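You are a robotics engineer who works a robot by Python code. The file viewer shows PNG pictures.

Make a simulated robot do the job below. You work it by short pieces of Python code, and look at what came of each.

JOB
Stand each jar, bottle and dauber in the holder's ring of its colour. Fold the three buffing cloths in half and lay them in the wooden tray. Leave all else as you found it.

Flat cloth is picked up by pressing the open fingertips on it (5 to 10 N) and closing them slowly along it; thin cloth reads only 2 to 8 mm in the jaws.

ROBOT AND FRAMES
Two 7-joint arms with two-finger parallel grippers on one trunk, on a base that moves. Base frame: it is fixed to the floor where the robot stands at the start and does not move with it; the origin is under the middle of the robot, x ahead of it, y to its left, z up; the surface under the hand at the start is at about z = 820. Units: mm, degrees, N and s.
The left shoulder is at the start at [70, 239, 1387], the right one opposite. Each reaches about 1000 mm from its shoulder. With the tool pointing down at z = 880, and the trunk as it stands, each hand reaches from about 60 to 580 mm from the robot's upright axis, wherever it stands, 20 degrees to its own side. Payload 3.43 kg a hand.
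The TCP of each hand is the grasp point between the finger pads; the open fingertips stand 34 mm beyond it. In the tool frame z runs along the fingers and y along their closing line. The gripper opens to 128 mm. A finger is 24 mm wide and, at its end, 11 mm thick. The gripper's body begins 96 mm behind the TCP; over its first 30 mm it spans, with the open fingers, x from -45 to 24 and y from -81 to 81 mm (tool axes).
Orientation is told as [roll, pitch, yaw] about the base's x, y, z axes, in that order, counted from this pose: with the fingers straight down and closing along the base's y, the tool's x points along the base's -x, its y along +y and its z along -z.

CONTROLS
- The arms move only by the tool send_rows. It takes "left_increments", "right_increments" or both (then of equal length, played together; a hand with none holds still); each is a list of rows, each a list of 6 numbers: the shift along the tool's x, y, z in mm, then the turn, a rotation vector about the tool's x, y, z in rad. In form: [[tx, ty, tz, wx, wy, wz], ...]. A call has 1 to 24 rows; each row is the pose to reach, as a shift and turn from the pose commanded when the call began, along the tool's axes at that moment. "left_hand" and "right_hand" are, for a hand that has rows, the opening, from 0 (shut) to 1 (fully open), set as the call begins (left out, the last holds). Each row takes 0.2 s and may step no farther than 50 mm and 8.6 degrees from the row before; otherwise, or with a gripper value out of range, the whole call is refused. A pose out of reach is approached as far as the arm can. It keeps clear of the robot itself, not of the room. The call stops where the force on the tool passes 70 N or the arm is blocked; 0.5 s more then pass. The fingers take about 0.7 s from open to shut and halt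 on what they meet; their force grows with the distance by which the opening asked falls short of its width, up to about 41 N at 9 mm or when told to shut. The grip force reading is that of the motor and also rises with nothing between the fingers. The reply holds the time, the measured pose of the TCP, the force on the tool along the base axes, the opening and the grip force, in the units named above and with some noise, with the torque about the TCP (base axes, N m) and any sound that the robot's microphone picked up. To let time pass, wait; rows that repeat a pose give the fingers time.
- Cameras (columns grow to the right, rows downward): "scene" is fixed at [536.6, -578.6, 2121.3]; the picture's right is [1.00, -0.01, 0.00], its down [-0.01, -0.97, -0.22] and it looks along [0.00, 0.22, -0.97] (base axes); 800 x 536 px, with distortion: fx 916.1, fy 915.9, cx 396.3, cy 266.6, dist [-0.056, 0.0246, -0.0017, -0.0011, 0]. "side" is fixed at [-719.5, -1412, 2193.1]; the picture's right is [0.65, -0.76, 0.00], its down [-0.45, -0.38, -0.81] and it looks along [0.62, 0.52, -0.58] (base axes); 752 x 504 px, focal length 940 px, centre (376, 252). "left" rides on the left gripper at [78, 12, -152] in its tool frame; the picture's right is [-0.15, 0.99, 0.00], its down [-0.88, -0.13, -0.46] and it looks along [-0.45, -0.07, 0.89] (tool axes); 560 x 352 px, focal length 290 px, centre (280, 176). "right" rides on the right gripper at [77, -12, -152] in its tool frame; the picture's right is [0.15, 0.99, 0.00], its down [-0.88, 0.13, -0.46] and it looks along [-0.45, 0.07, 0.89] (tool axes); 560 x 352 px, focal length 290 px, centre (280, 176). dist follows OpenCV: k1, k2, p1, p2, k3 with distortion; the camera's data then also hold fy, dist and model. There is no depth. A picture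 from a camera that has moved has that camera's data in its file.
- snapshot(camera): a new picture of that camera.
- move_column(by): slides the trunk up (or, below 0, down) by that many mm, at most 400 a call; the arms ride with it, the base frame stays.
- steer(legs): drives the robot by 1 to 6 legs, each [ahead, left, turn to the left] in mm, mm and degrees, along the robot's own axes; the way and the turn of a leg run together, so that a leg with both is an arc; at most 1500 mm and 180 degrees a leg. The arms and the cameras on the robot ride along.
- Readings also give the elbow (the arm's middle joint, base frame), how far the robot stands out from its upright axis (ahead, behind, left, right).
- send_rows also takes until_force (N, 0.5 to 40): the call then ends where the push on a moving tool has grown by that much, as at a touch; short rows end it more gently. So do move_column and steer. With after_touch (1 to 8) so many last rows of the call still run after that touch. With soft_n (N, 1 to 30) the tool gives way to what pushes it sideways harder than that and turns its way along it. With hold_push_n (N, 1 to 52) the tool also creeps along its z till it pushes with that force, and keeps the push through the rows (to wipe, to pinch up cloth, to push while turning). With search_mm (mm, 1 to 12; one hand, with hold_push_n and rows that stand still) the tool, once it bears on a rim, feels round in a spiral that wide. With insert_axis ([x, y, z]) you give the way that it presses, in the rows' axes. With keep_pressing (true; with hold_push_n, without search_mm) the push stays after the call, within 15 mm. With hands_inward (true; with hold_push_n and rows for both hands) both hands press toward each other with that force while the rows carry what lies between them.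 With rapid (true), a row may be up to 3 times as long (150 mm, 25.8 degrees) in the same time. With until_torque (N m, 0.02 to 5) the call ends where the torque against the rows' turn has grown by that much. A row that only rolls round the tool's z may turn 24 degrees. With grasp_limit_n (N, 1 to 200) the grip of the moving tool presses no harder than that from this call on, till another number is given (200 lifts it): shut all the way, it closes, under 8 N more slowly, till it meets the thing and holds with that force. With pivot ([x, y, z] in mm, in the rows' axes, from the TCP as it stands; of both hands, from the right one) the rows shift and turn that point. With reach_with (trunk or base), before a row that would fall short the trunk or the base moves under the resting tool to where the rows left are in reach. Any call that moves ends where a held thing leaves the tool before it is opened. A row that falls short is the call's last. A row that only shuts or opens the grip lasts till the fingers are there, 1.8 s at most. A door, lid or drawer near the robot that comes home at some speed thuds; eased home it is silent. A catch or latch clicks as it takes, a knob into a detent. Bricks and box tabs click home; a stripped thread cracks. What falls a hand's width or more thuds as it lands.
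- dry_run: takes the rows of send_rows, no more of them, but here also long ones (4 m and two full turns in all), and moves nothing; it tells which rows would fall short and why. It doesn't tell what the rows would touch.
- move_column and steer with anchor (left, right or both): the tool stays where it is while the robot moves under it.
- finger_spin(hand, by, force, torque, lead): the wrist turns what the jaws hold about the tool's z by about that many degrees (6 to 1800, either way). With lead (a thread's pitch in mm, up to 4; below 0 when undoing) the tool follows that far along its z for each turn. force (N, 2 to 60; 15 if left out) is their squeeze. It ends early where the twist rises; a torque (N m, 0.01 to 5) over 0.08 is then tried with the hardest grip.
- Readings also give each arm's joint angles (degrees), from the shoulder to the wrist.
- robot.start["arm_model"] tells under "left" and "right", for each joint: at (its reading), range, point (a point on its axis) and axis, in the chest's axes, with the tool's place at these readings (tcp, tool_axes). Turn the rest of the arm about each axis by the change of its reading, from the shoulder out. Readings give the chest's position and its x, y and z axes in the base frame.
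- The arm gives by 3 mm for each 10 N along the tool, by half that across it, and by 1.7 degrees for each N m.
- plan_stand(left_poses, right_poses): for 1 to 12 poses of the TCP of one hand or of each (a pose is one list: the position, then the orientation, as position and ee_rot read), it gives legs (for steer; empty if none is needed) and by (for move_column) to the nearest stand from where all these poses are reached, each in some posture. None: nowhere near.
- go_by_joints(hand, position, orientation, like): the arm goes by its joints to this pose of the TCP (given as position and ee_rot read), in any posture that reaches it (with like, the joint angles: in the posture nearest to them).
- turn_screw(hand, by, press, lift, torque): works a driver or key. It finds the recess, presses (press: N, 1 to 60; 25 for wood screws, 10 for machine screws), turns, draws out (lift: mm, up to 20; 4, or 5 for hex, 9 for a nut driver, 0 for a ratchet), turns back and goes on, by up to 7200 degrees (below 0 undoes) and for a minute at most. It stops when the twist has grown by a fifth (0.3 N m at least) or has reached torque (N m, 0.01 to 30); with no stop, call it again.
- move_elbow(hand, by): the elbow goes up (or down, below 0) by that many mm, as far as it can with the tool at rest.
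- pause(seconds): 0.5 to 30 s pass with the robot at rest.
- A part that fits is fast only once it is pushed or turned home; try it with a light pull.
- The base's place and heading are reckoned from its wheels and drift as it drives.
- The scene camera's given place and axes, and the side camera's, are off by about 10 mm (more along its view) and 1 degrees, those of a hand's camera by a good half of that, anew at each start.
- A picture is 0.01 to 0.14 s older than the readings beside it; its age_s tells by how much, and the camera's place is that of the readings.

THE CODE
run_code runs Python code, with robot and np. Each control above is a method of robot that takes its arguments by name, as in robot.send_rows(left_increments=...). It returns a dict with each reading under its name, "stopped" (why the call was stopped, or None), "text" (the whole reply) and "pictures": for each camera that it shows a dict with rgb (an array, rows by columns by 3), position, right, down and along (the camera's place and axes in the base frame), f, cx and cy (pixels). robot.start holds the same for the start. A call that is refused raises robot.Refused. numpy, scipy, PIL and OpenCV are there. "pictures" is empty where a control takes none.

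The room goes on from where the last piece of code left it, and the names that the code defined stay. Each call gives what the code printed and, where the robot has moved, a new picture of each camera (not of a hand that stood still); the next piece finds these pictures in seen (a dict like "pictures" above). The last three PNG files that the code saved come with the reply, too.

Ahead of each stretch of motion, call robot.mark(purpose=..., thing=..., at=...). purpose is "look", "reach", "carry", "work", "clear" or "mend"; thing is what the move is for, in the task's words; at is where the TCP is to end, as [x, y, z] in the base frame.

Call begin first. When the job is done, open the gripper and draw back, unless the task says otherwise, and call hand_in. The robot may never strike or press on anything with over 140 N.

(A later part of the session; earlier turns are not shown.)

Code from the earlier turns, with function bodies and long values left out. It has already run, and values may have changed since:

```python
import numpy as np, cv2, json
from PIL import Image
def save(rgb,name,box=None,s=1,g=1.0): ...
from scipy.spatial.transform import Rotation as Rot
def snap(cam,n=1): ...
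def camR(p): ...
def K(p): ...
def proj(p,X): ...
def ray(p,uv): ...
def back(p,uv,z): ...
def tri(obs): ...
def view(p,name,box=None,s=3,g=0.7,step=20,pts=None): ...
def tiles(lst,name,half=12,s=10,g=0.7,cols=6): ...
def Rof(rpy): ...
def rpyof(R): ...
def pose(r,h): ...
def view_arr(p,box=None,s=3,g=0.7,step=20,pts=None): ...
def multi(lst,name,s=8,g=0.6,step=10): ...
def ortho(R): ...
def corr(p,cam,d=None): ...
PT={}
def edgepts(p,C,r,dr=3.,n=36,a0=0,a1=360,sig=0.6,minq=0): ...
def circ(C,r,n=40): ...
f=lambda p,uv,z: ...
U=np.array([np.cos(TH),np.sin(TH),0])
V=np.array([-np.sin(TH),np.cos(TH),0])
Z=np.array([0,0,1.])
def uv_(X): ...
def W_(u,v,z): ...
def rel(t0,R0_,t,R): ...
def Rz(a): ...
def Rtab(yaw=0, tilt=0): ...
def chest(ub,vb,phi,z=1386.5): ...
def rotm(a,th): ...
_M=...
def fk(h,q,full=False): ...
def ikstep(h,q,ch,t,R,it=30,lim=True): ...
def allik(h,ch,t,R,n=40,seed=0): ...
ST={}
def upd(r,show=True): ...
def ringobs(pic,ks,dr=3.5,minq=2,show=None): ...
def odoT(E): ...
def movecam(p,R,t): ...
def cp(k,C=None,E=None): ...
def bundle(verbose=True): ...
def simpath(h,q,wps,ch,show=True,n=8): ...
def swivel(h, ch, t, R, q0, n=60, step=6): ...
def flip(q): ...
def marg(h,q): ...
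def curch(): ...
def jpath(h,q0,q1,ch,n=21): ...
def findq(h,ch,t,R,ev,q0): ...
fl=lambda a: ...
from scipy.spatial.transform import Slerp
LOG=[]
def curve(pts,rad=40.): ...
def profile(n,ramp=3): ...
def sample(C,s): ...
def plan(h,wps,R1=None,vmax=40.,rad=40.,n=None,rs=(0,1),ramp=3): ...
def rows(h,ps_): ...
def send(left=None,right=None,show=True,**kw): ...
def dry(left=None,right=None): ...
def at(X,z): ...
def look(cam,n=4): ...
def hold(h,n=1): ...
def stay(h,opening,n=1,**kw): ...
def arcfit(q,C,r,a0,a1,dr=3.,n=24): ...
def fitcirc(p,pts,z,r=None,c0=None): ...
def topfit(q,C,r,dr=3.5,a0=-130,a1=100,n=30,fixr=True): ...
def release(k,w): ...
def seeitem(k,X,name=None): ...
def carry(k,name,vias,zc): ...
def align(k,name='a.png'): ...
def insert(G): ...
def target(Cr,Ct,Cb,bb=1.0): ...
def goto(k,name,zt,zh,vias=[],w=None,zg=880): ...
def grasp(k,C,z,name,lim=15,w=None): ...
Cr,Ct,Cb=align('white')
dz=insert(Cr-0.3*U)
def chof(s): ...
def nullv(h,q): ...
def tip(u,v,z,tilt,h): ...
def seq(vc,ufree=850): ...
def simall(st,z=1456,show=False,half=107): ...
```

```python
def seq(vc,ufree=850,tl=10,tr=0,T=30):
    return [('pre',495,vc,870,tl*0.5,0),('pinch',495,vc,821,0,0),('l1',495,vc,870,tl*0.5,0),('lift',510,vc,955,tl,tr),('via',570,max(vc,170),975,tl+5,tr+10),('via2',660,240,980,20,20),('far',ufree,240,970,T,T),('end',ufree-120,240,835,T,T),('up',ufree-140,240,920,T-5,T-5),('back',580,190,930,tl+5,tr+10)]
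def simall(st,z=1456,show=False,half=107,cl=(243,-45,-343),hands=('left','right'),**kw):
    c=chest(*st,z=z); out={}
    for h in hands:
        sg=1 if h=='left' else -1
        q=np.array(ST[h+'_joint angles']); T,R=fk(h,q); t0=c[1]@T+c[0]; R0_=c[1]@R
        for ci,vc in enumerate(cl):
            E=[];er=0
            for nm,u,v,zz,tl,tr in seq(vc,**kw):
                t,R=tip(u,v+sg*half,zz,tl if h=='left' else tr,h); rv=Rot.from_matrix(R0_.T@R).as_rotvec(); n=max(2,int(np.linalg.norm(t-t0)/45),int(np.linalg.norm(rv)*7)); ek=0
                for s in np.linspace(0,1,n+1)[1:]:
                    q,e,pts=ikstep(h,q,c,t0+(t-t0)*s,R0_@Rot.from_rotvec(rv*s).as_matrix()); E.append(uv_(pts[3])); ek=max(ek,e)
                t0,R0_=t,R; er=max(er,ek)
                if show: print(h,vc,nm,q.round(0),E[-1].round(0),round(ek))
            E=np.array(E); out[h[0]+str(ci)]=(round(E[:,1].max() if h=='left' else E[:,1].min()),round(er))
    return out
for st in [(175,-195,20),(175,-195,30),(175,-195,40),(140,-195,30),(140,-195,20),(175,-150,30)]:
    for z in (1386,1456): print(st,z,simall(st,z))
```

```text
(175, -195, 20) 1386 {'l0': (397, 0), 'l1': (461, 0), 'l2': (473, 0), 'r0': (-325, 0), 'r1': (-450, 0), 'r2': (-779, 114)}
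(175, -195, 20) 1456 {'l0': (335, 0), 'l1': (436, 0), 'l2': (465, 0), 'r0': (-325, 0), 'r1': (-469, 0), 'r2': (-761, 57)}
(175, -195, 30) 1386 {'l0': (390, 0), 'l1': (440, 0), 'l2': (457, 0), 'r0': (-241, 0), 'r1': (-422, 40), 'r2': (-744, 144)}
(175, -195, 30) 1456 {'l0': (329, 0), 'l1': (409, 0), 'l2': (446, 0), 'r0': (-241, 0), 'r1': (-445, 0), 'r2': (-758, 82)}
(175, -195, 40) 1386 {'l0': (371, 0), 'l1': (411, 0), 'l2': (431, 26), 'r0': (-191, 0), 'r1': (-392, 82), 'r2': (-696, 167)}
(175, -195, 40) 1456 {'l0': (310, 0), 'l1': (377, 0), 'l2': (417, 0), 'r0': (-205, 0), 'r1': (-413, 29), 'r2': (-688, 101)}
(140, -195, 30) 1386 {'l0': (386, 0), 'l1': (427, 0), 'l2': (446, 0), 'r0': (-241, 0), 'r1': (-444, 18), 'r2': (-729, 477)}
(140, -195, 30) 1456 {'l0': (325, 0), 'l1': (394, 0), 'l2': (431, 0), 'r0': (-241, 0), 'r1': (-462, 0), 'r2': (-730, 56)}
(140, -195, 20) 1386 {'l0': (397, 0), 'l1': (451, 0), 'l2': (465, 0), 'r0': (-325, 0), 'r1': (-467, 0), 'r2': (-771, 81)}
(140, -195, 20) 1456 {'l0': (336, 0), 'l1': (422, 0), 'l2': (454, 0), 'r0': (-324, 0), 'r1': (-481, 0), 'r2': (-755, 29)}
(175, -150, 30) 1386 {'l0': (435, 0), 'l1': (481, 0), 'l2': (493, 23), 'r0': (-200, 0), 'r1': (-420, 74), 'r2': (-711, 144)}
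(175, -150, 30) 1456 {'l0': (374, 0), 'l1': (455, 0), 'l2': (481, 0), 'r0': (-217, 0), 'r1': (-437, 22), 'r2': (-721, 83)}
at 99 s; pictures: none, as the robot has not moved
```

```python
def lower(h,q,c,t,R,dz):
    rg=_M[h][5]; z0=(c[1]@fk(h,q,True)[2][3]+c[0])[2]
    for i in range(200):
        q2=q-nullv(h,q)*1.5
        if (q2<rg[:,0]).any() or (q2>rg[:,1]).any(): break
        q,e,pts=ikstep(h,q2,c,t,R,5)
        if z0-pts[3][2]>=dz: break
    return q
def run(h,q,c,wps,show=False,half=107):
    sg=1 if h=='left' else -1
    T,R=fk(h,q); t0=c[1]@T+c[0]; R0_=c[1]@R; E=[]; er=0
    for w in wps:
        if w[0]=='lower':
            q=lower(h,q,c,t0,R0_,w[1]); ek=0; E.append(uv_(c[1]@fk(h,q,True)[2][3]+c[0]))
        else:
            nm,u,v,zz,tl=w
            t,R=tip(u,v+sg*half,zz,tl,h); rv=Rot.from_matrix(R0_.T@R).as_rotvec(); n=max(2,int(np.linalg.norm(t-t0)/45),int(np.linalg.norm(rv)*7)); ek=0
            for s in np.linspace(0,1,n+1)[1:]:
                q,e,pts=ikstep(h,q,c,t0+(t-t0)*s,R0_@Rot.from_rotvec(rv*s).as_matrix()); E.append(uv_(pts[3])); ek=max(ek,e)
            t0,R0_=t,R; er=max(er,ek)
        if show: print(' ',h,w,q.round(0),E[-1].round(0),round(ek))
    E=np.array(E); return q,round(E[:,1].max()),round(E[:,1].min()),round(er)
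def lseq(vc,T1,low,ufree=850):
    s=[('pre',495,vc,860,6)]+([('lower',400)] if low&1 else [])+[('pinch',495,vc,821,0),('l1',497,vc,870,T1*.4),('lift',520,vc,950,T1)]+([('lower',400)] if low&2 else [])
    return s+[('via',590,max(vc,150),970,T1),('via2',680,240,978,30),('far',ufree,240,970,30),('end',ufree-120,240,835,30),('up',ufree-140,240,900,25),('back',580,190,900,15)]
for st in [(175,-195,30),(140,-195,25),(175,-195,40)]:
    c=chest(*st,z=1456)
    for T1 in (10,20,30):
        for low in (0,1,3):
            q=np.array(ST['left_joint angles']); o=[]
            for vc in (243,-45,-343):
                q,mx,mn,er=run('left',q,c,lseq(vc,T1,low if vc<200 else 0)); o.append((mx,er))
            print(st,T1,low,o)
c=chest(175,-195,30,z=1456); q=np.array(ST['left_joint angles'])
for vc in (243,-45,-343): q,*_=run('left',q,c,lseq(vc,20,1 if vc<200 else 0),True)
```

```text
(175, -195, 30) 10 0 [(328, 0), (396, 0), (434, 0)]
(175, -195, 30) 10 1 [(328, 0), (396, 0), (434, 0)]
(175, -195, 30) 10 3 [(328, 0), (396, 0), (434, 0)]
(175, -195, 30) 20 0 [(277, 0), (385, 0), (444, 0)]
(175, -195, 30) 20 1 [(277, 0), (385, 0), (444, 0)]
(175, -195, 30) 20 3 [(277, 0), (385, 0), (444, 0)]
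(175, -195, 30) 30 0 [(266, 0), (446, 186), (451, 25)]
(175, -195, 30) 30 1 [(266, 0), (446, 186), (451, 25)]
(175, -195, 30) 30 3 [(266, 0), (424, 186), (451, 25)]
(140, -195, 25) 10 0 [(328, 0), (395, 0), (431, 0)]
(140, -195, 25) 10 1 [(328, 0), (395, 0), (431, 0)]
(140, -195, 25) 10 3 [(328, 0), (395, 0), (431, 0)]
(140, -195, 25) 20 0 [(284, 0), (381, 0), (442, 0)]
(140, -195, 25) 20 1 [(284, 0), (381, 0), (442, 0)]
(140, -195, 25) 20 3 [(284, 0), (381, 0), (442, 0)]
(140, -195, 25) 30 0 [(274, 0), (442, 166), (452, 8)]
(140, -195, 25) 30 1 [(274, 0), (442, 166), (452, 8)]
(140, -195, 25) 30 3 [(274, 0), (442, 166), (452, 8)]
(175, -195, 40) 10 0 [(301, 0), (360, 0), (398, 0)]
(175, -195, 40) 10 1 [(301, 0), (360, 0), (398, 0)]
(175, -195, 40) 10 3 [(301, 0), (360, 0), (398, 0)]
(175, -195, 40) 20 0 [(257, 0), (340, 0), (412, 0)]
(175, -195, 40) 20 1 [(257, 0), (340, 0), (412, 0)]
(175, -195, 40) 20 3 [(257, 0), (340, 0), (412, 0)]
(175, -195, 40) 30 0 [(247, 0), (430, 73), (423, 14)]
(175, -195, 40) 30 1 [(247, 0), (430, 73), (423, 14)]
(175, -195, 40) 30 3 [(247, 0), (430, 73), (423, 14)]
  left ('pre', 495, 243, 860, 6) [  15.   26.  -17.   95. -150.   96. -102.] [ 142.  266. 1087.] 0
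  left ('pinch', 495, 243, 821, 0) [  18.   23.  -21.   86. -152.   96. -103.] [ 169.  261. 1087.] 0
  left ('l1', 497, 243, 870, 8.0) [  14.   26.  -16.   97. -149.   96. -101.] [ 136.  267. 1087.] 0
  left ('lift', 520, 243, 950, 20) [  13.   28.  -10.  109. -144.   95. -100.] [ 119.  273. 1090.] 0
  left ('via', 590, 243, 970, 20) [  22.   23.  -14.  101. -147.   96.  -99.] [ 191.  277. 1101.] 0
  left ('via2', 680, 240, 978, 30) [  26.   18.  -15.   93. -149.   85. -102.] [ 237.  260. 1103.] 0
  left ('far', 850, 240, 970, 30) [  48.    5.  -20.   52. -153.   69. -108.] [ 395.  238. 1192.] 0
  left ('end', 730, 240, 835, 30) [  29.   11.  -19.   64. -151.   61. -112.] [ 280.  229. 1103.] 0
  left ('up', 710, 240, 900, 25) [  30.   14.  -19.   76. -152.   77. -106.] [ 275.  246. 1110.] 0
  left ('back', 580, 190, 900, 15) [  18.   19.  -20.   99. -153.   94.  -97.] [ 187.  240. 1079.] 0
  left ('pre', 495, -45, 860, 6) [  18.   21.  -57.  113. -156.  100.  -58.] [ 179.  230. 1072.] 0
  left ('lower', 400) [  18.   21.  -57.  113. -156.  100.  -58.] [ 179.  230. 1072.] 0
  left ('pinch', 495, -45, 821, 0) [  19.   18.  -58.  104. -154.   99.  -60.] [ 195.  217. 1070.] 0
  left ('l1', 497, -45, 870, 8.0) [  19.   22.  -58.  116. -156.   99.  -56.] [ 177.  238. 1076.] 0
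  left ('lift', 520, -45, 950, 20) [  28.   28.  -66.  128. -156.   96.  -44.] [ 199.  295. 1115.] 0
  left ('via', 590, 150, 970, 20) [  38.   40.  -56.  111. -136.   80.  -64.] [ 185.  381. 1194.] 0
  left ('via2', 680, 240, 978, 30) [  42.   38.  -52.   93. -132.   65.  -78.] [ 209.  385. 1207.] 0
  left ('far', 850, 240, 970, 30) [  56.   16.  -55.   52. -129.   58.  -93.] [ 381.  305. 1239.] 0
  left ('end', 730, 240, 835, 30) [  40.   25.  -55.   64. -133.   48.  -91.] [ 271.  320. 1163.] 0
  left ('up', 710, 240, 900, 25) [  43.   30.  -55.   76. -132.   61.  -84.] [ 260.  350. 1188.] 0
  left ('back', 580, 190, 900, 15) [  36.   39.  -57.   99. -134.   75.  -72.] [ 182.  375. 1185.] 0
  left ('pre', 495, -343, 860, 6) [  29.   -7.  -93.   97. -155.  100.  -21.] [ 336.   73. 1088.] 0
  left ('lower', 400) [  29.   -7.  -93.   97. -155.  100.  -21.] [ 336.   73. 1088.] 0
  left ('pinch', 495, -343, 821, 0) [  28.   -9.  -91.   88. -151.   95.  -25.] [ 336.   62. 1088.] 0
  left ('l1', 497, -343, 870, 8.0) [  31.   -7.  -95.   99. -155.  100.  -18.] [ 345.   80. 1095.] 0
  left ('lift', 520, -343, 950, 20) [  49.  -11. -107.  111. -150.  100.    3.] [ 438.  101. 1178.] 0
  left ('via', 590, 150, 970, 20) [  72.   45. -104.  111. -128.   56.  -41.] [ 244.  443. 1348.] 0
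  left ('via2', 680, 240, 978, 30) [  73.   44. -102.   93. -123.   41.  -55.] [ 252.  441. 1351.] 0
  left ('far', 850, 240, 970, 30) [  73.   19. -100.   52.  -98.   38.  -82.] [ 402.  342. 1331.] 0
  left ('end', 730, 240, 835, 30) [  63.   29. -106.   64. -116.   26.  -66.] [ 324.  373. 1270.] 0
  left ('up', 710, 240, 900, 25) [  70.   34. -106.   76. -114.   37.  -64.] [ 312.  404. 1319.] 0
  left ('back', 580, 190, 900, 15) [  71.   42. -110.   99. -123.   49.  -49.] [ 255.  435. 1335.] 0
at 99 s; pictures: none, as the robot has not moved
```

```python
ks,s3=look('scene',5); kl,l3=look('left',5); kd,d3=look('side',4)
def ortho_view(p,z,box,s=2.,g=0.6):
    u0,u1,v0,v1=box; us=np.arange(u0,u1,1/s); vs=np.arange(v1,v0,-1/s)
    uu,vv=np.meshgrid(us,vs); Wd=uu[...,None]*U+vv[...,None]*V+z*Z
    px=proj(p,Wd.reshape(-1,3)).reshape(uu.shape+(2,)).astype(np.float32)
    front=((Wd-p['position'])@p['along'])>1
    px[~front]=-10
    a=cv2.remap(p['rgb'],px[...,0],px[...,1],cv2.INTER_CUBIC); a=np.ascontiguousarray((255*(a/255.)**g).astype(np.uint8))
    for u in range(int(np.ceil(u0/50))*50,u1,50):
        x=int((u-u0)*s); cv2.putText(a,str(u),(x-12,12),0,0.4,(255,255,0),1)
        for v in range(int(np.ceil(v0/50))*50,v1,50):
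            y=int((v1-v)*s); cv2.drawMarker(a,(x,y),(255,255,0),0,5,1)
    for v in range(int(np.ceil(v0/50))*50,v1,50): cv2.putText(a,str(v),(2,int((v1-v)*s)+4),0,0.4,(255,255,0),1)
    return a
sv=lambda a,n:Image.fromarray(a).save(n)
sv(ortho_view(cp('scene1'),821.5,(330,680,-520,300),1.7),'a.png')
sv(np.hstack([ortho_view(cp('left0'),821.5,(330,680,80,440),2.),ortho_view(l3,821.5,(330,760,80,440),2.)]),'b.png')
sv(ortho_view(cp('scene1'),20,(-200,560,-760,450),1.1),'c.png')
print('housing',uv_(back(cp('scene2'),[(430,315),(432,328),(457,311)],931.7+168)).round(0),'tcp 779,-263')
print('wall foot',uv_(back(cp('scene1'),[(130,55),(190,66),(250,76)],0)).round(0))
```

```text
housing [[ 681. -269. 1100.]
 [ 686. -283. 1100.]
 [ 709. -258. 1100.]] tcp 779,-263
wall foot [[-153.  404.    0.]
 [   0.  406.    0.]
 [ 152.  411.    0.]]
at 99 s; pictures: a.png, b.png, c.png
```

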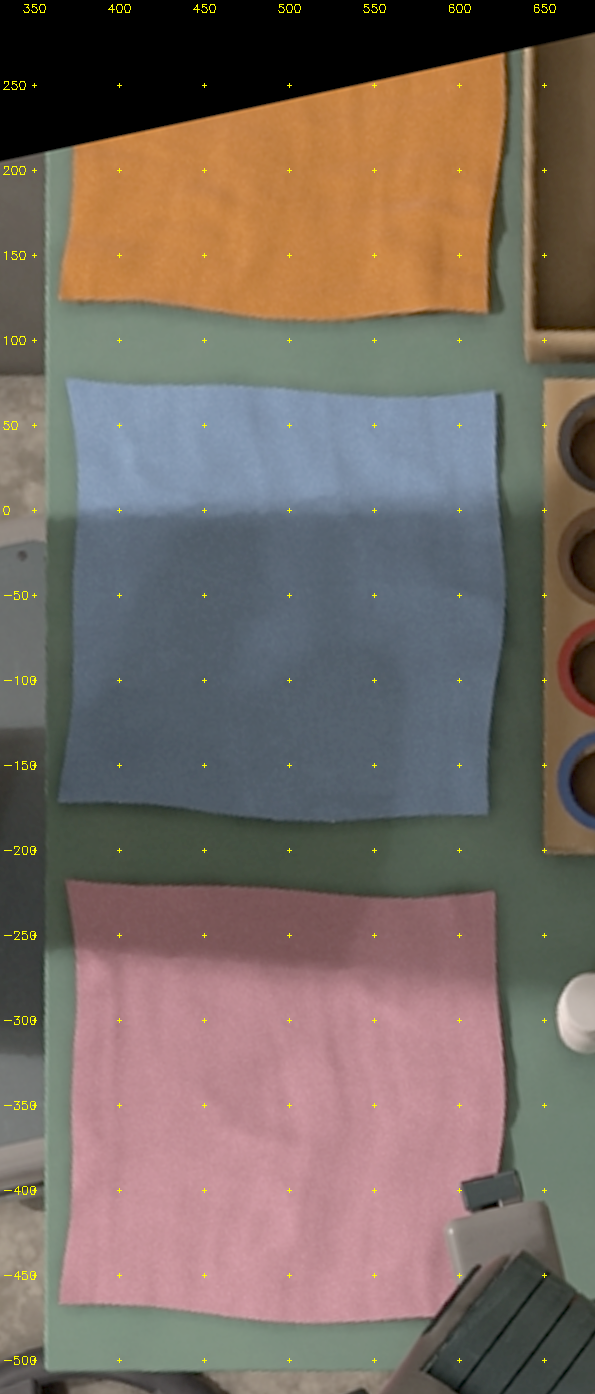

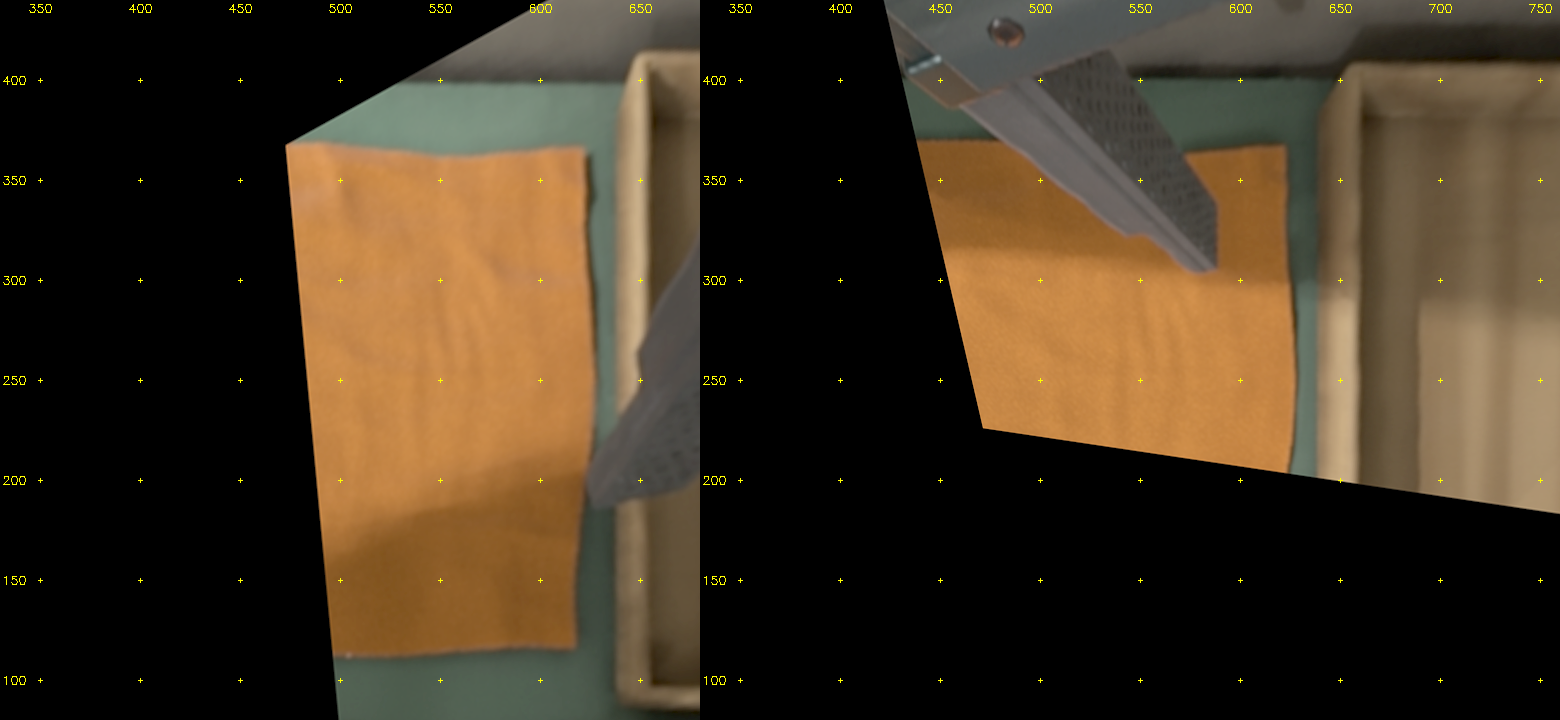

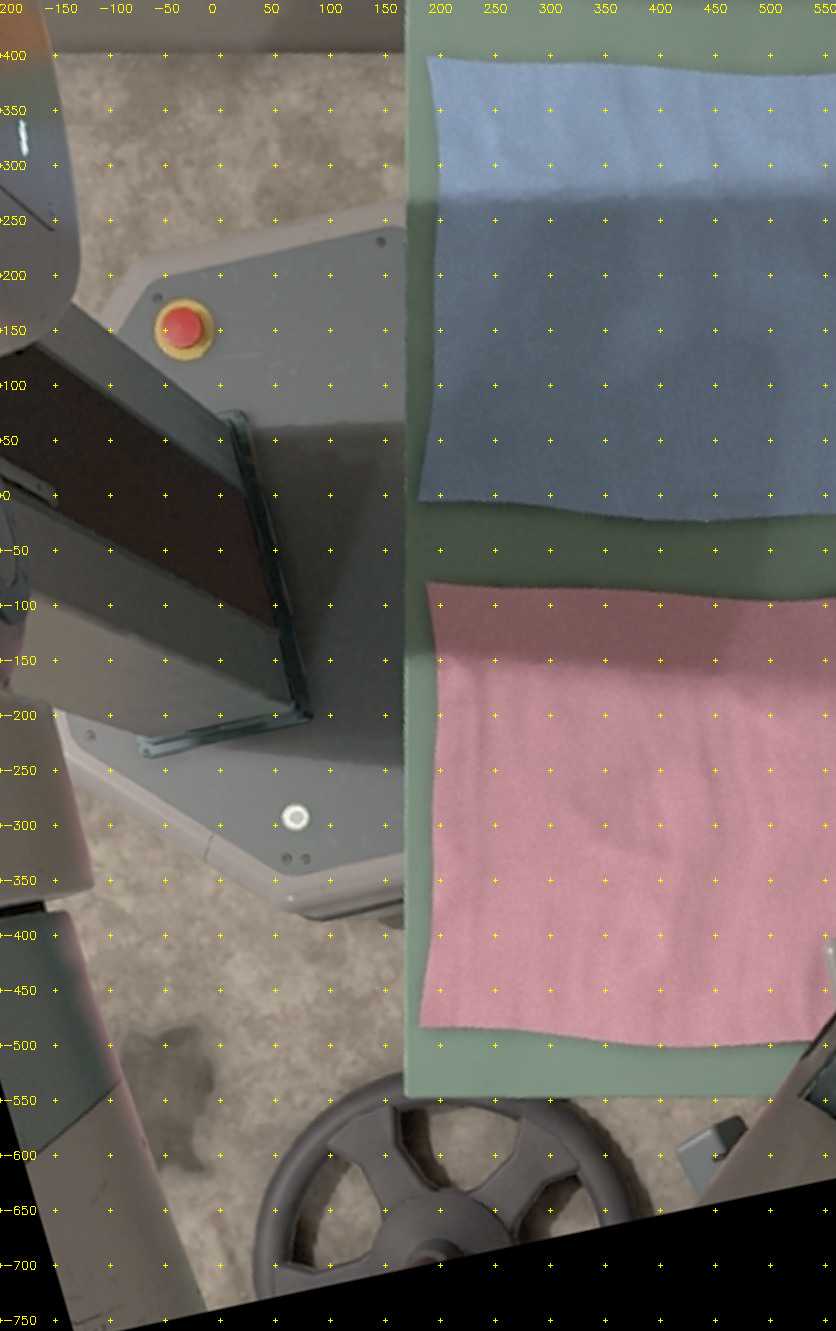

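```python
def cseq(h,vc,uend,T=30,first=False):
    L=h=='left'; s=[('pre',495,vc,860,5 if L else 0),('pinch',495,vc,821,0)]
    if vc>200: s+=[('l1',500,vc,880,8),('lift',540,vc,970,18)]
    elif vc>-200: s+=[('l1',505,vc,880,6 if L else 0),('lift',560,vc,945,15 if L else 0),('mid',585,60,960,22 if L else 10)]+([('lower',400)] if L else [])+[('via',600,190,975,25 if L else 20)]
    else: s+=[('l1',520,vc,880,6 if L else 0),('lift',580,vc,945,15 if L else 0),('mid',590,20,960,22 if L else 10)]+([('lower',400)] if L else [])+[('via',600,190,975,25 if L else 20)]
    return s+[('via2',690,234,978,T),('far',min(uend+170,895),234,960,T),('end',uend,234,842,T),('up',uend-35,234,905,T),('back',590,190,905,15 if L else 10)]
for st in [(170,-185,30),(170,-185,35),(170,-185,40)]:
    c=chest(*st,z=1457)
    for h in('left','right'):
        q=np.array(ST[h+'_joint angles']); o=[]
        for vc,ue in ((234,805),(-55,690),(-350,750)):
            q,mx,mn,er=run(h,q,c,cseq(h,vc,ue,35),st[2]==35,106); o.append((mx if h=='left' else mn,er))
        print(st,h,o)
```

```text
(170, -185, 30) left [(288, 0), (345, 0), (382, 0)]
(170, -185, 30) right [(-232, 0), (-445, 0), (-744, 26)]
  left ('pre', 495, 234, 860, 5) [  20.   20.  -24.   92. -153.   98. -101.] [ 146.  258. 1085.] 0
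  left ('pinch', 495, 234, 821, 0) [  22.   18.  -26.   83. -155.   96. -103.] [ 168.  253. 1086.] 0
  left ('l1', 500, 234, 880, 8) [  19.   21.  -22.   96. -152.   98. -101.] [ 140.  260. 1085.] 0
  left ('lift', 540, 234, 970, 18) [  22.   22.  -20.  105. -147.  100.  -98.] [ 150.  278. 1097.] 0
  left ('via2', 690, 234, 978, 35) [  28.   13.  -20.   90. -150.   78. -103.] [ 224.  251. 1101.] 0
  left ('far', 895, 234, 960, 35) [  59.   -7.  -22.   22. -149.   48. -117.] [ 437.  218. 1268.] 0
  left ('end', 805, 234, 842, 35) [  42.   -0.  -23.   39. -149.   47. -118.] [ 350.  218. 1159.] 0
  left ('up', 770, 234, 905, 35) [  35.    6.  -23.   64. -152.   62. -109.] [ 295.  231. 1125.] 0
  left ('back', 590, 190, 905, 15) [  23.   14.  -25.   94. -155.   94.  -98.] [ 197.  238. 1085.] 0
  left ('pre', 495, -55, 860, 5) [  23.   16.  -65.  109. -154.   99.  -56.] [ 187.  227. 1078.] 0
  left ('pinch', 495, -55, 821, 0) [  24.   13.  -65.  100. -153.   98.  -58.] [ 200.  215. 1076.] 0
  left ('l1', 505, -55, 880, 6) [  28.   17.  -68.  110. -151.   99.  -52.] [ 207.  247. 1093.] 0
  left ('lift', 560, -55, 945, 15) [  33.   15.  -67.  115. -151.   99.  -50.] [ 239.  257. 1111.] 0
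  left ('mid', 585, 60, 960, 22) [  35.   26.  -61.  114. -147.   87.  -59.] [ 193.  326. 1143.] 0
  left ('lower', 400) [  22.   17.  -41.  114. -156.   96.  -75.] [ 180.  238. 1081.] 0
  left ('via', 600, 190, 975, 25) [  27.   24.  -33.  105. -145.   88.  -86.] [ 164.  301. 1115.] 0
  left ('via2', 690, 234, 978, 35) [  32.   20.  -31.   90. -144.   72.  -94.] [ 208.  297. 1125.] 0
  left ('far', 860, 234, 960, 35) [  51.    2.  -34.   44. -144.   56. -106.] [ 381.  249. 1211.] 0
  left ('end', 690, 234, 842, 35) [  28.   17.  -34.   71. -145.   54. -103.] [ 208.  263. 1102.] 0
  left ('up', 655, 234, 905, 35) [  25.   22.  -32.   87. -144.   64.  -97.] [ 167.  284. 1104.] 0
  left ('back', 590, 190, 905, 15) [  28.   21.  -37.   94. -147.   89.  -88.] [ 186.  288. 1112.] 0
  left ('pre', 495, -350, 860, 5) [  27.  -13.  -94.   91. -156.   99.  -26.] [ 315.   53. 1092.] 0
  left ('pinch', 495, -350, 821, 0) [  26.  -14.  -93.   82. -153.   95.  -30.] [ 315.   42. 1092.] 0
  left ('l1', 520, -350, 880, 6) [  30.  -15.  -93.   91. -154.  100.  -26.] [ 336.   53. 1105.] 0
  left ('lift', 580, -350, 945, 15) [  38.  -17.  -93.   94. -153.  100.  -22.] [ 383.   63. 1144.] 0
  left ('mid', 590, 20, 960, 22) [  50.   27.  -82.  114. -143.   80.  -40.] [ 247.  362. 1206.] 0
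  left ('lower', 400) [  26.   17.  -51.  114. -156.   95.  -66.] [ 197.  250. 1092.] 0
  left ('via', 600, 190, 975, 25) [  31.   29.  -41.  105. -141.   83.  -80.] [ 159.  331. 1139.] 0
  left ('via2', 690, 234, 978, 35) [  35.   24.  -39.   90. -141.   69.  -89.] [ 202.  324. 1144.] 0
  left ('far', 895, 234, 960, 35) [  61.   -4.  -40.   22. -134.   46. -113.] [ 434.  229. 1272.] 0
  left ('end', 750, 234, 842, 35) [  37.   13.  -43.   58. -140.   48. -102.] [ 272.  272. 1137.] 0
  left ('up', 715, 234, 905, 35) [  35.   20.  -41.   76. -142.   58.  -94.] [ 224.  301. 1134.] 0
  left ('back', 590, 190, 905, 15) [  32.   26.  -45.   94. -142.   85.  -83.] [ 184.  318. 1134.] 0
(170, -185, 35) left [(278, 0), (326, 0), (362, 0)]
  right ('pre', 495, 234, 860, 0) [  32.    4.  -67.   91. -148.   99.   14.] [ 560. -203. 1102.] 0
  right ('pinch', 495, 234, 821, 0) [  31.    4.  -68.   85. -150.   94.   12.] [ 551. -206. 1096.] 0
  right ('l1', 500, 234, 880, 8) [  42.    5.  -82.   95. -144.   99.   28.] [ 606. -178. 1143.] 0
  right ('lift', 540, 234, 970, 18) [  64.    5.  -99.  103. -130.   99.   46.] [ 680. -123. 1265.] 0
  right ('via2', 690, 234, 978, 35) [  69.    9. -105.   97. -140.   97.   40.] [ 711. -143. 1300.] 0
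  right ('far', 895, 234, 960, 35) [  72.   15. -104.   71. -138.   74.   18.] [ 738. -180. 1321.] 0
  right ('end', 805, 234, 842, 35) [  61.    9. -108.   67. -146.   73.   28.] [ 687. -156. 1244.] 0
  right ('up', 770, 234, 905, 35) [  65.   11. -107.   81. -144.   83.   32.] [ 708. -162. 1274.] 0
  right ('back', 590, 190, 905, 10) [  61.   15. -100.  101. -129.   85.   37.] [ 711. -199. 1250.] 0
  right ('pre', 495, -55, 860, 0) [  48.   40. -109.  129. -145.   79.   46.] [ 715. -402. 1219.] 0
  right ('pinch', 495, -55, 821, 0) [  46.   39. -110.  123. -148.   75.   44.] [ 705. -401. 1204.] 0
  right ('l1', 505, -55, 880, 0) [  50.   41. -109.  131. -143.   80.   45.] [ 723. -406. 1233.] 0
  right ('lift', 560, -55, 945, 0) [  59.   47. -105.  135. -132.   80.   40.] [ 750. -430. 1293.] 0
  right ('mid', 585, 60, 960, 10) [  63.   31. -102.  126. -131.   91.   45.] [ 753. -301. 1282.] 0
  right ('via', 600, 190, 975, 20) [  67.   13. -101.  109. -131.   97.   45.] [ 720. -172. 1288.] 0
  right ('via2', 690, 234, 978, 35) [  70.    9. -106.   97. -139.   97.   41.] [ 711. -141. 1305.] 0
  right ('far', 860, 234, 960, 35) [  72.   15. -106.   77. -138.   77.   23.] [ 737. -178. 1322.] 0
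  right ('end', 690, 234, 842, 35) [  59.    5. -111.   79. -148.   84.   40.] [ 664. -137. 1229.] 0
  right ('up', 655, 234, 905, 35) [  63.    5. -109.   90. -145.   94.   43.] [ 677. -131. 1253.] 0
  right ('back', 590, 190, 905, 10) [  61.   15. -100.  101. -129.   85.   37.] [ 712. -198. 1252.] 0
  right ('pre', 495, -350, 860, 0) [ -57.   55.   -4.  133. -155.   65.  -15.] [ 407. -737. 1297.] 7
  right ('pinch', 495, -350, 821, 0) [ -53.   52.   -8.  127. -156.   63.  -17.] [ 397. -725. 1270.] 0
  right ('l1', 520, -350, 880, 0) [ -58.   55.    3.  135. -149.   68.  -19.] [ 408. -738. 1300.] 0
  right ('lift', 580, -350, 945, 0) [ -58.   55.   20.  138. -134.   78.  -26.] [ 419. -739. 1306.] 0
  right ('mid', 590, 20, 960, 10) [  49.   37.  -87.  131. -137.  100.   36.] [ 723. -372. 1225.] 39
  right ('via', 600, 190, 975, 20) [  64.   14.  -97.  109. -133.   99.   42.] [ 714. -181. 1268.] 0
  right ('via2', 690, 234, 978, 35) [  67.   10. -103.   97. -142.   99.   38.] [ 708. -149. 1288.] 0
  right ('far', 895, 234, 960, 35) [  70.   16. -102.   71. -139.   75.   17.] [ 736. -184. 1312.] 0
  right ('end', 750, 234, 842, 35) [  59.    8. -107.   73. -149.   80.   32.] [ 676. -156. 1228.] 0
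  right ('up', 715, 234, 905, 35) [  62.    9. -105.   86. -147.   90.   36.] [ 693. -156. 1253.] 0
  right ('back', 590, 190, 905, 10) [  59.   16.  -97.  101. -131.   87.   35.] [ 706. -205. 1237.] 0
(170, -185, 35) right [(-206, 0), (-430, 0), (-739, 39)]
(170, -185, 40) left [(265, 20), (304, 0), (338, 203)]
(170, -185, 40) right [(-201, 0), (-414, 1), (-684, 52)]
at 99 s; pictures: none, as the robot has not moved
```

```python
print(ST['trunk travel left (down, up)'])
robot.mark(purpose='clear',thing='white bottle',at=fl(np.array(ST['right_position'])+[0,0,72]))
r=upd(robot.move_column(by=72.0))
assert r['right_position'][2]>973
robot.mark(purpose='reach',thing='orange buffing cloth (step and turn toward it and the tray)',at=fl(W_(670,151,976)))
r=upd(robot.steer(legs=[[-41.5,-82.0,22.0]])); print(r['robot x, y, heading'],uv_(list(r['robot x, y, heading'][:2])+[0]),r['stands out'])
```

```text
[-866.0, 74.0]
t=100.4 stopped=None
 left: uvz=[609.8, 291.3, 1036.4] rot=[-28.1, 0.2, 77.3] F=[-0.5, 0.3, -0.5] w=128.0 gf=0.0 q=[4.2, 22.1, -5.9, 129.0, -156.1, 99.6, -81.7] elbow=[212.0, 324.0, 1064.0]
 right: uvz=[764.1, 30.0, 975.3] rot=[-0.1, 0.1, -12.9] F=[0.4, 0.2, -0.1] w=45.6 gf=0.1 q=[57.5, 13.2, -77.6, 81.2, -121.8, 88.9, -102.1] elbow=[663.0, -294.0, 1237.0]
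 chest=[152.9, -127.7, 1458.6]
t=102.9 stopped=None
 left: uvz=[424.8, 336.6, 1036.6] rot=[-28.1, 0.2, 99.9] F=[-0.2, -0.2, -0.5] w=128.0 gf=0.2 q=[4.3, 22.1, -5.9, 129.1, -156.1, 99.7, -81.7] elbow=[45.0, 214.0, 1064.0]
 right: uvz=[667.3, 154.8, 975.9] rot=[-0.1, 0.1, 9.7] F=[0.2, 0.4, 0.5] w=45.6 gf=0.1 q=[57.6, 13.2, -77.6, 81.4, -121.8, 89.0, -102.0] elbow=[698.0, -183.0, 1237.0]
 chest=[127.6, -215.4, 1458.4]
[127.0, -219.2, 22.9] [ 172.56931359 -185.46555477    0.        ] [660.0, 300.0, 470.0, 380.0]
at 103 s; pictures: scene, right, left, side
```

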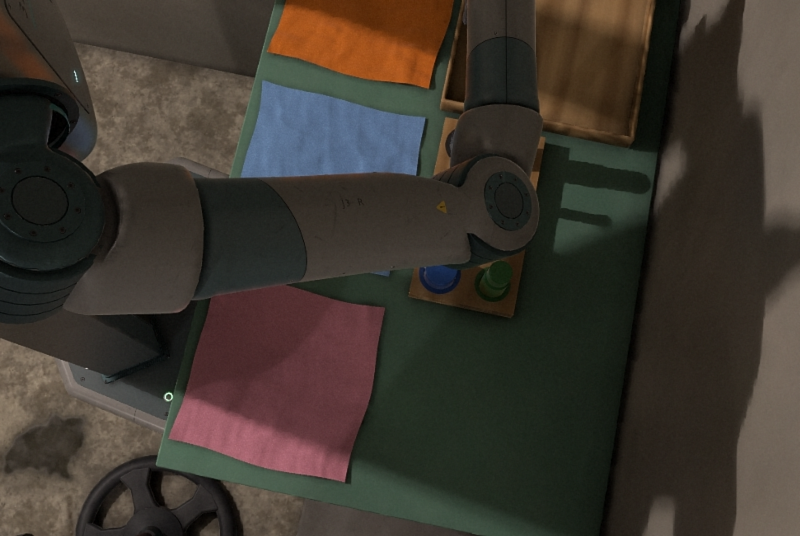

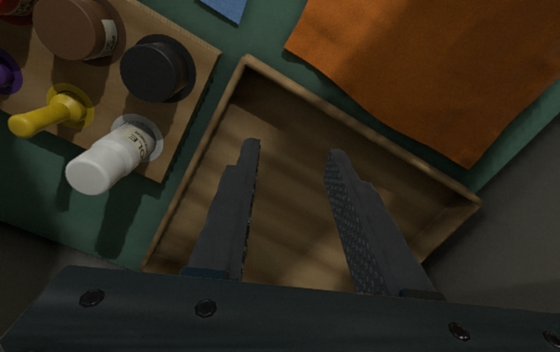

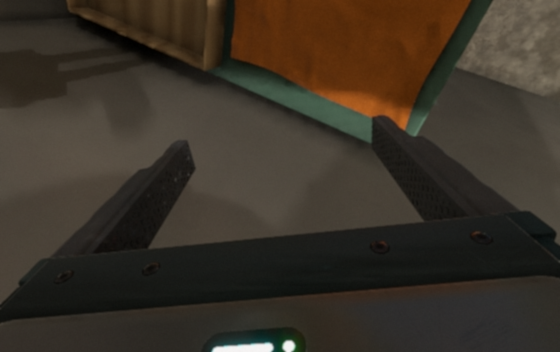

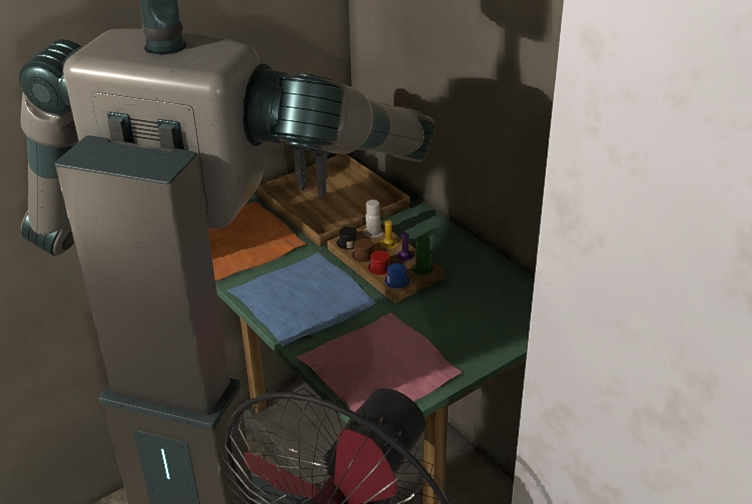

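```python
kr,r4=look('right',5); kl,l4=look('left',5)
sv(np.hstack([ortho_view(r4,821.5,(480,830,-60,440),2.,0.5),ortho_view(l4,821.5,(330,760,-60,440),2.,0.5)]),'a.png')
pts={'O_fr':W_(617,117,821.5),'O_fl':W_(622.5,366.5,821.5),'B_fl':W_(621,70,821.5),'H2':PT['H2'],'H3':PT['H3']}
tiles([(k,r4,proj(r4,X)[0]) for k,X in pts.items()]+[('O_fl',l4,proj(l4,pts['O_fl'])[0]),('O_nl',l4,proj(l4,W_(370,373,821.5))[0])],'b.png',g=0.5,half=14,s=8,cols=7)
C,rr,p_,e=topfit(r4,PT['r_white'],25.8,5,a0=-10,a1=220); print('white ring',uv_(C-PT['r_white']).round(1),np.median(abs(e)))
C,rr,p_,e=topfit(r4,PT['r_yellow'],21.7,5,a0=-10,a1=220); print('yellow ring',uv_(C-PT['r_yellow']).round(1),np.median(abs(e)))
```

```text
white ring [-0.1  2.9  0. ] 0.12400821745869095
yellow ring [0.5 2.5 0. ] 0.1676621767221711
at 103 s; pictures: a.png, b.png
```

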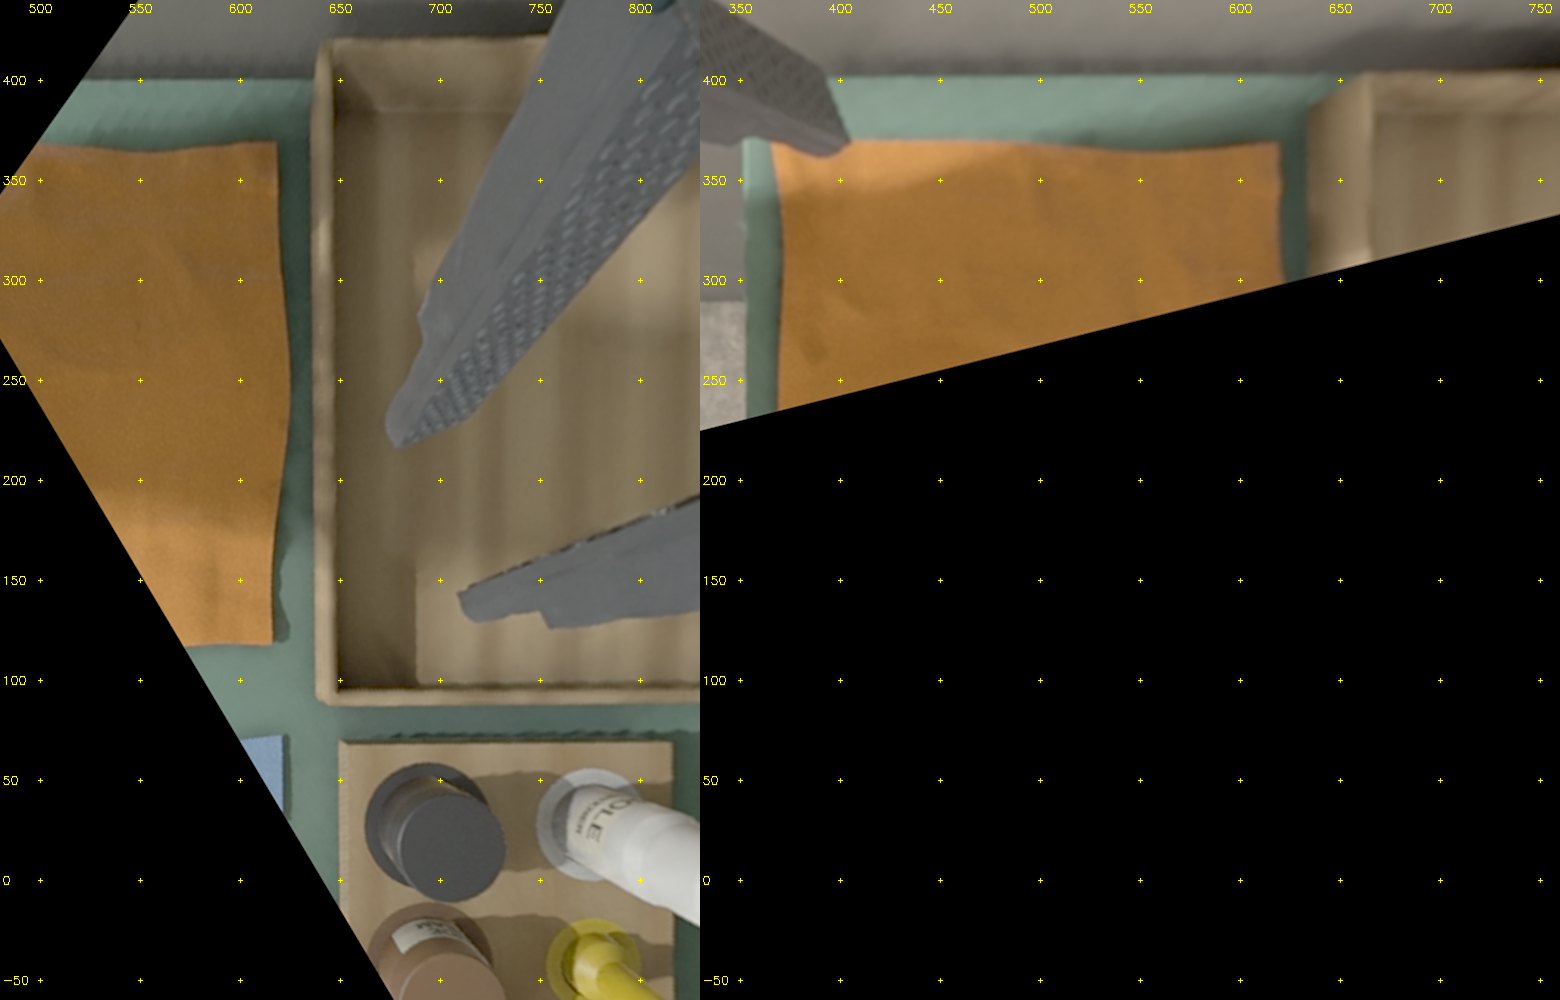

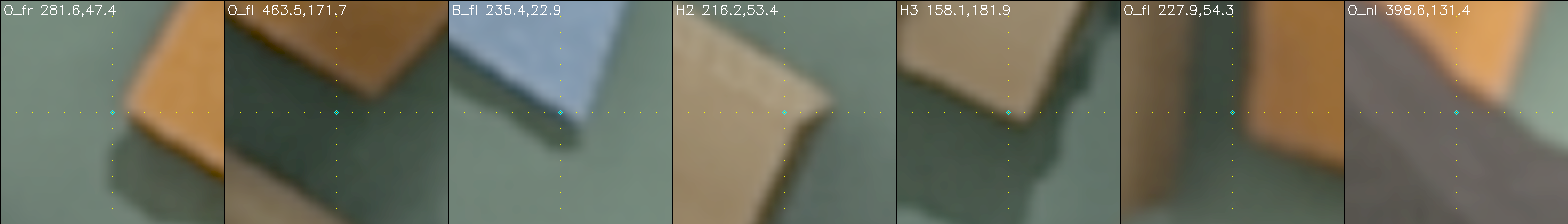

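```python
def tipof(h):
    t,R=pose(ST,h); return t+34*R[:,2],R
def plan2(h,keys,n,rad=40.,ramp=3):
    # keys: list of (tip xyz, R); orientation is blended along the path length
    t0,R0_=tipof(h); P_=[t0]+[k[0] for k in keys]; Rs=[R0_]+[k[1] for k in keys]
    C=curve(P_,rad); d=np.r_[0,np.cumsum(np.linalg.norm(np.diff(np.array(P_),axis=0),axis=1)+1e-6)]; d/=d[-1]
    sl=Slerp(d,Rot.from_matrix(np.array(Rs))); s=np.clip(profile(n,ramp),0,1)
    return [(p-34*R[:,2],R) for p,R in zip(sample(C,s),sl(s).as_matrix())]
HB=np.array([[x,y,z] for x,y,z in [(24,81,-96),(-24,81,-96),(24,-81,-96),(-24,-81,-96),(-47,25,-110),(-47,-25,-110),(100,28,-168),(100,-5,-168),(100,-28,-168),(45,0,-236),(-45,0,-236),(0,45,-236),(0,-45,-236),(12,40,34),(-12,40,34),(12,-40,34),(-12,-40,34)]],float)
def check(left=None,right=None):
    c=chof(ST); B={}
    for h,p in(('left',left),('right',right)):
        if p is None: continue
        q=np.array(ST[h+'_joint angles']); E=[];er=0; B[h]=[]; Q=[]
        tp,Rp_=pose(ST,h); st=0;sa=0
        for t,R in p:
            q,e,pts=ikstep(h,q,c,t,R); E.append(uv_(pts[3])); er=max(er,e); B[h].append(t+HB@R.T); Q.append(q)
            st=max(st,np.linalg.norm(t-tp)); sa=max(sa,np.degrees(Rot.from_matrix(Rp_.T@R).magnitude())); tp,Rp_=t,R
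        E=np.array(E); b=uv_(np.concatenate(B[h]))
        print(f"{h}: step {st:.0f}mm {sa:.1f}deg ikerr {er:.0f} elbow v {E[:,1].min():.0f}..{E[:,1].max():.0f} end {E[-1].round(0)} q {q.round(0)} hand vmax {b[:,1].max():.0f} umax {b[:,0].max():.0f} zmin {b[:,2].min():.0f}")
    if len(B)==2: print('gap',min(np.linalg.norm(a[:,None]-b[None],axis=2).min() for a,b in zip(B['left'],B['right'])).round(0))
    d=dry(left,right); print(d); return d.startswith('every')
RL=lambda tl:Rtab(90,tl); RRt=lambda tl:Rtab(-90,tl)
PL,PR=(496,342),(492,130)
n=17
pl_=plan2('left',[(W_(488,338,900),RL(12)),(W_(*PL,842),RL(0))],n)
pr_=plan2('right',[(W_(560,118,925),Rtab(-35)),(W_(494,126,880),Rtab(-80)),(W_(*PR,842),RRt(0))],n)
ok=check(pl_,pr_)
```

```text
left: step 13mm 2.9deg ikerr 0 elbow v 223..262 end [ 169.  260. 1089.] q [  23.   19.  -27.   86. -154.   99. -102.] hand vmax 389 umax 577 zmin 842
right: step 16mm 9.2deg ikerr 0 elbow v -204..-181 end [ 566. -200. 1103.] q [  33.    4.  -70.   89. -148.   96.   16.] hand vmax 238 umax 717 zmin 842
gap 11.0
every row is in reach
at 103 s; pictures: scene, side
```

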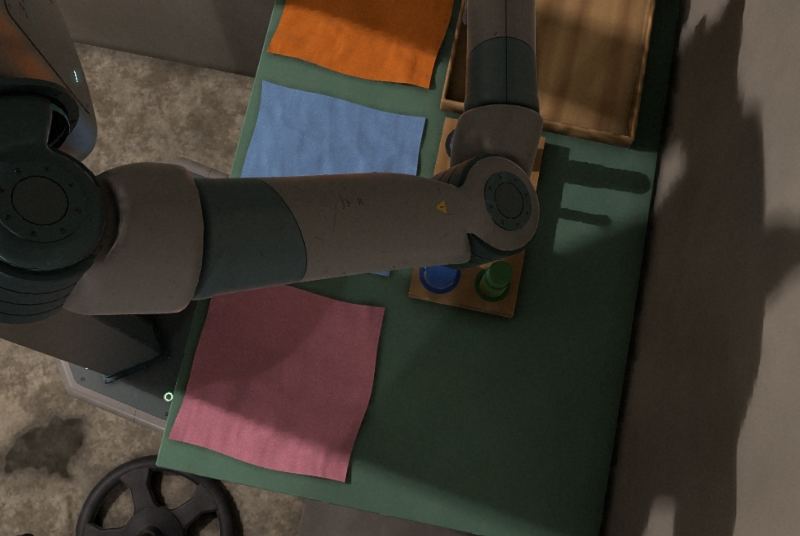

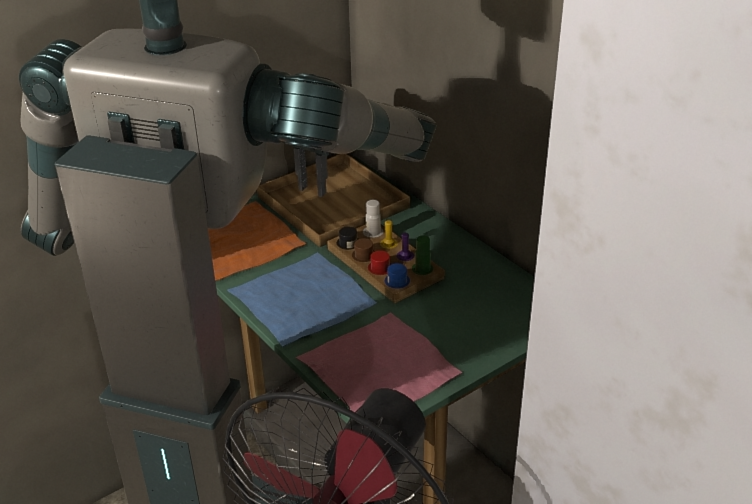

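```python
n=19
pl_=plan2('left',[(W_(488,338,900),RL(12)),(W_(*PL,840),RL(0))],n)
pr_=plan2('right',[(W_(560,118,925),Rtab(-35)),(W_(494,126,880),Rtab(-80)),(W_(*PR,840),RRt(0))],n)
assert check(pl_,pr_)
robot.mark(purpose='reach',thing='orange buffing cloth',at=fl(W_(*PR,855)))
r=send(pl_,pr_,left_hand=50/128,right_hand=50/128)
```

```text
left: step 11mm 2.6deg ikerr 0 elbow v 223..262 end [ 169.  259. 1088.] q [  23.   19.  -27.   86. -154.   99. -102.] hand vmax 389 umax 577 zmin 840
right: step 14mm 8.1deg ikerr 0 elbow v -204..-181 end [ 565. -200. 1102.] q [  33.    4.  -70.   89. -148.   96.   15.] hand vmax 238 umax 718 zmin 840
gap 11.0
every row is in reach
t=107.6 stopped=None chest z=1459.1 {"left joints allow a turn about the tool's z of": [90.0, -280.0], "right joints allow a turn about the tool's z of": [170.0, -220.0]}
  left: uvz=[495.9, 341.8, 873.9] err=[-0.1, -0.2, -0.1] rot=[-0.2, 0.1, 77.2] F=[0.4, 0.5, 0.0] M=[-0.11, 0.07, -0.02] w=49.7 gf=0.0
     q=[27.0, 25.0, -38.3, 85.9, -144.7, 93.4, -93.4] elbow=[157.0, 300.0, 1117.0]
  right: uvz=[491.8, 129.7, 873.7] err=[-0.2, -0.3, -0.3] rot=[0.1, -0.2, -102.8] F=[0.7, 0.3, 0.4] M=[-0.04, 0.14, 0.01] w=49.6 gf=0.0
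     q=[35.5, 5.5, -74.0, 88.8, -144.6, 94.1, 18.7] elbow=[580.0, -198.0, 1115.0]
at 108 s; pictures: scene, right, left, side
```

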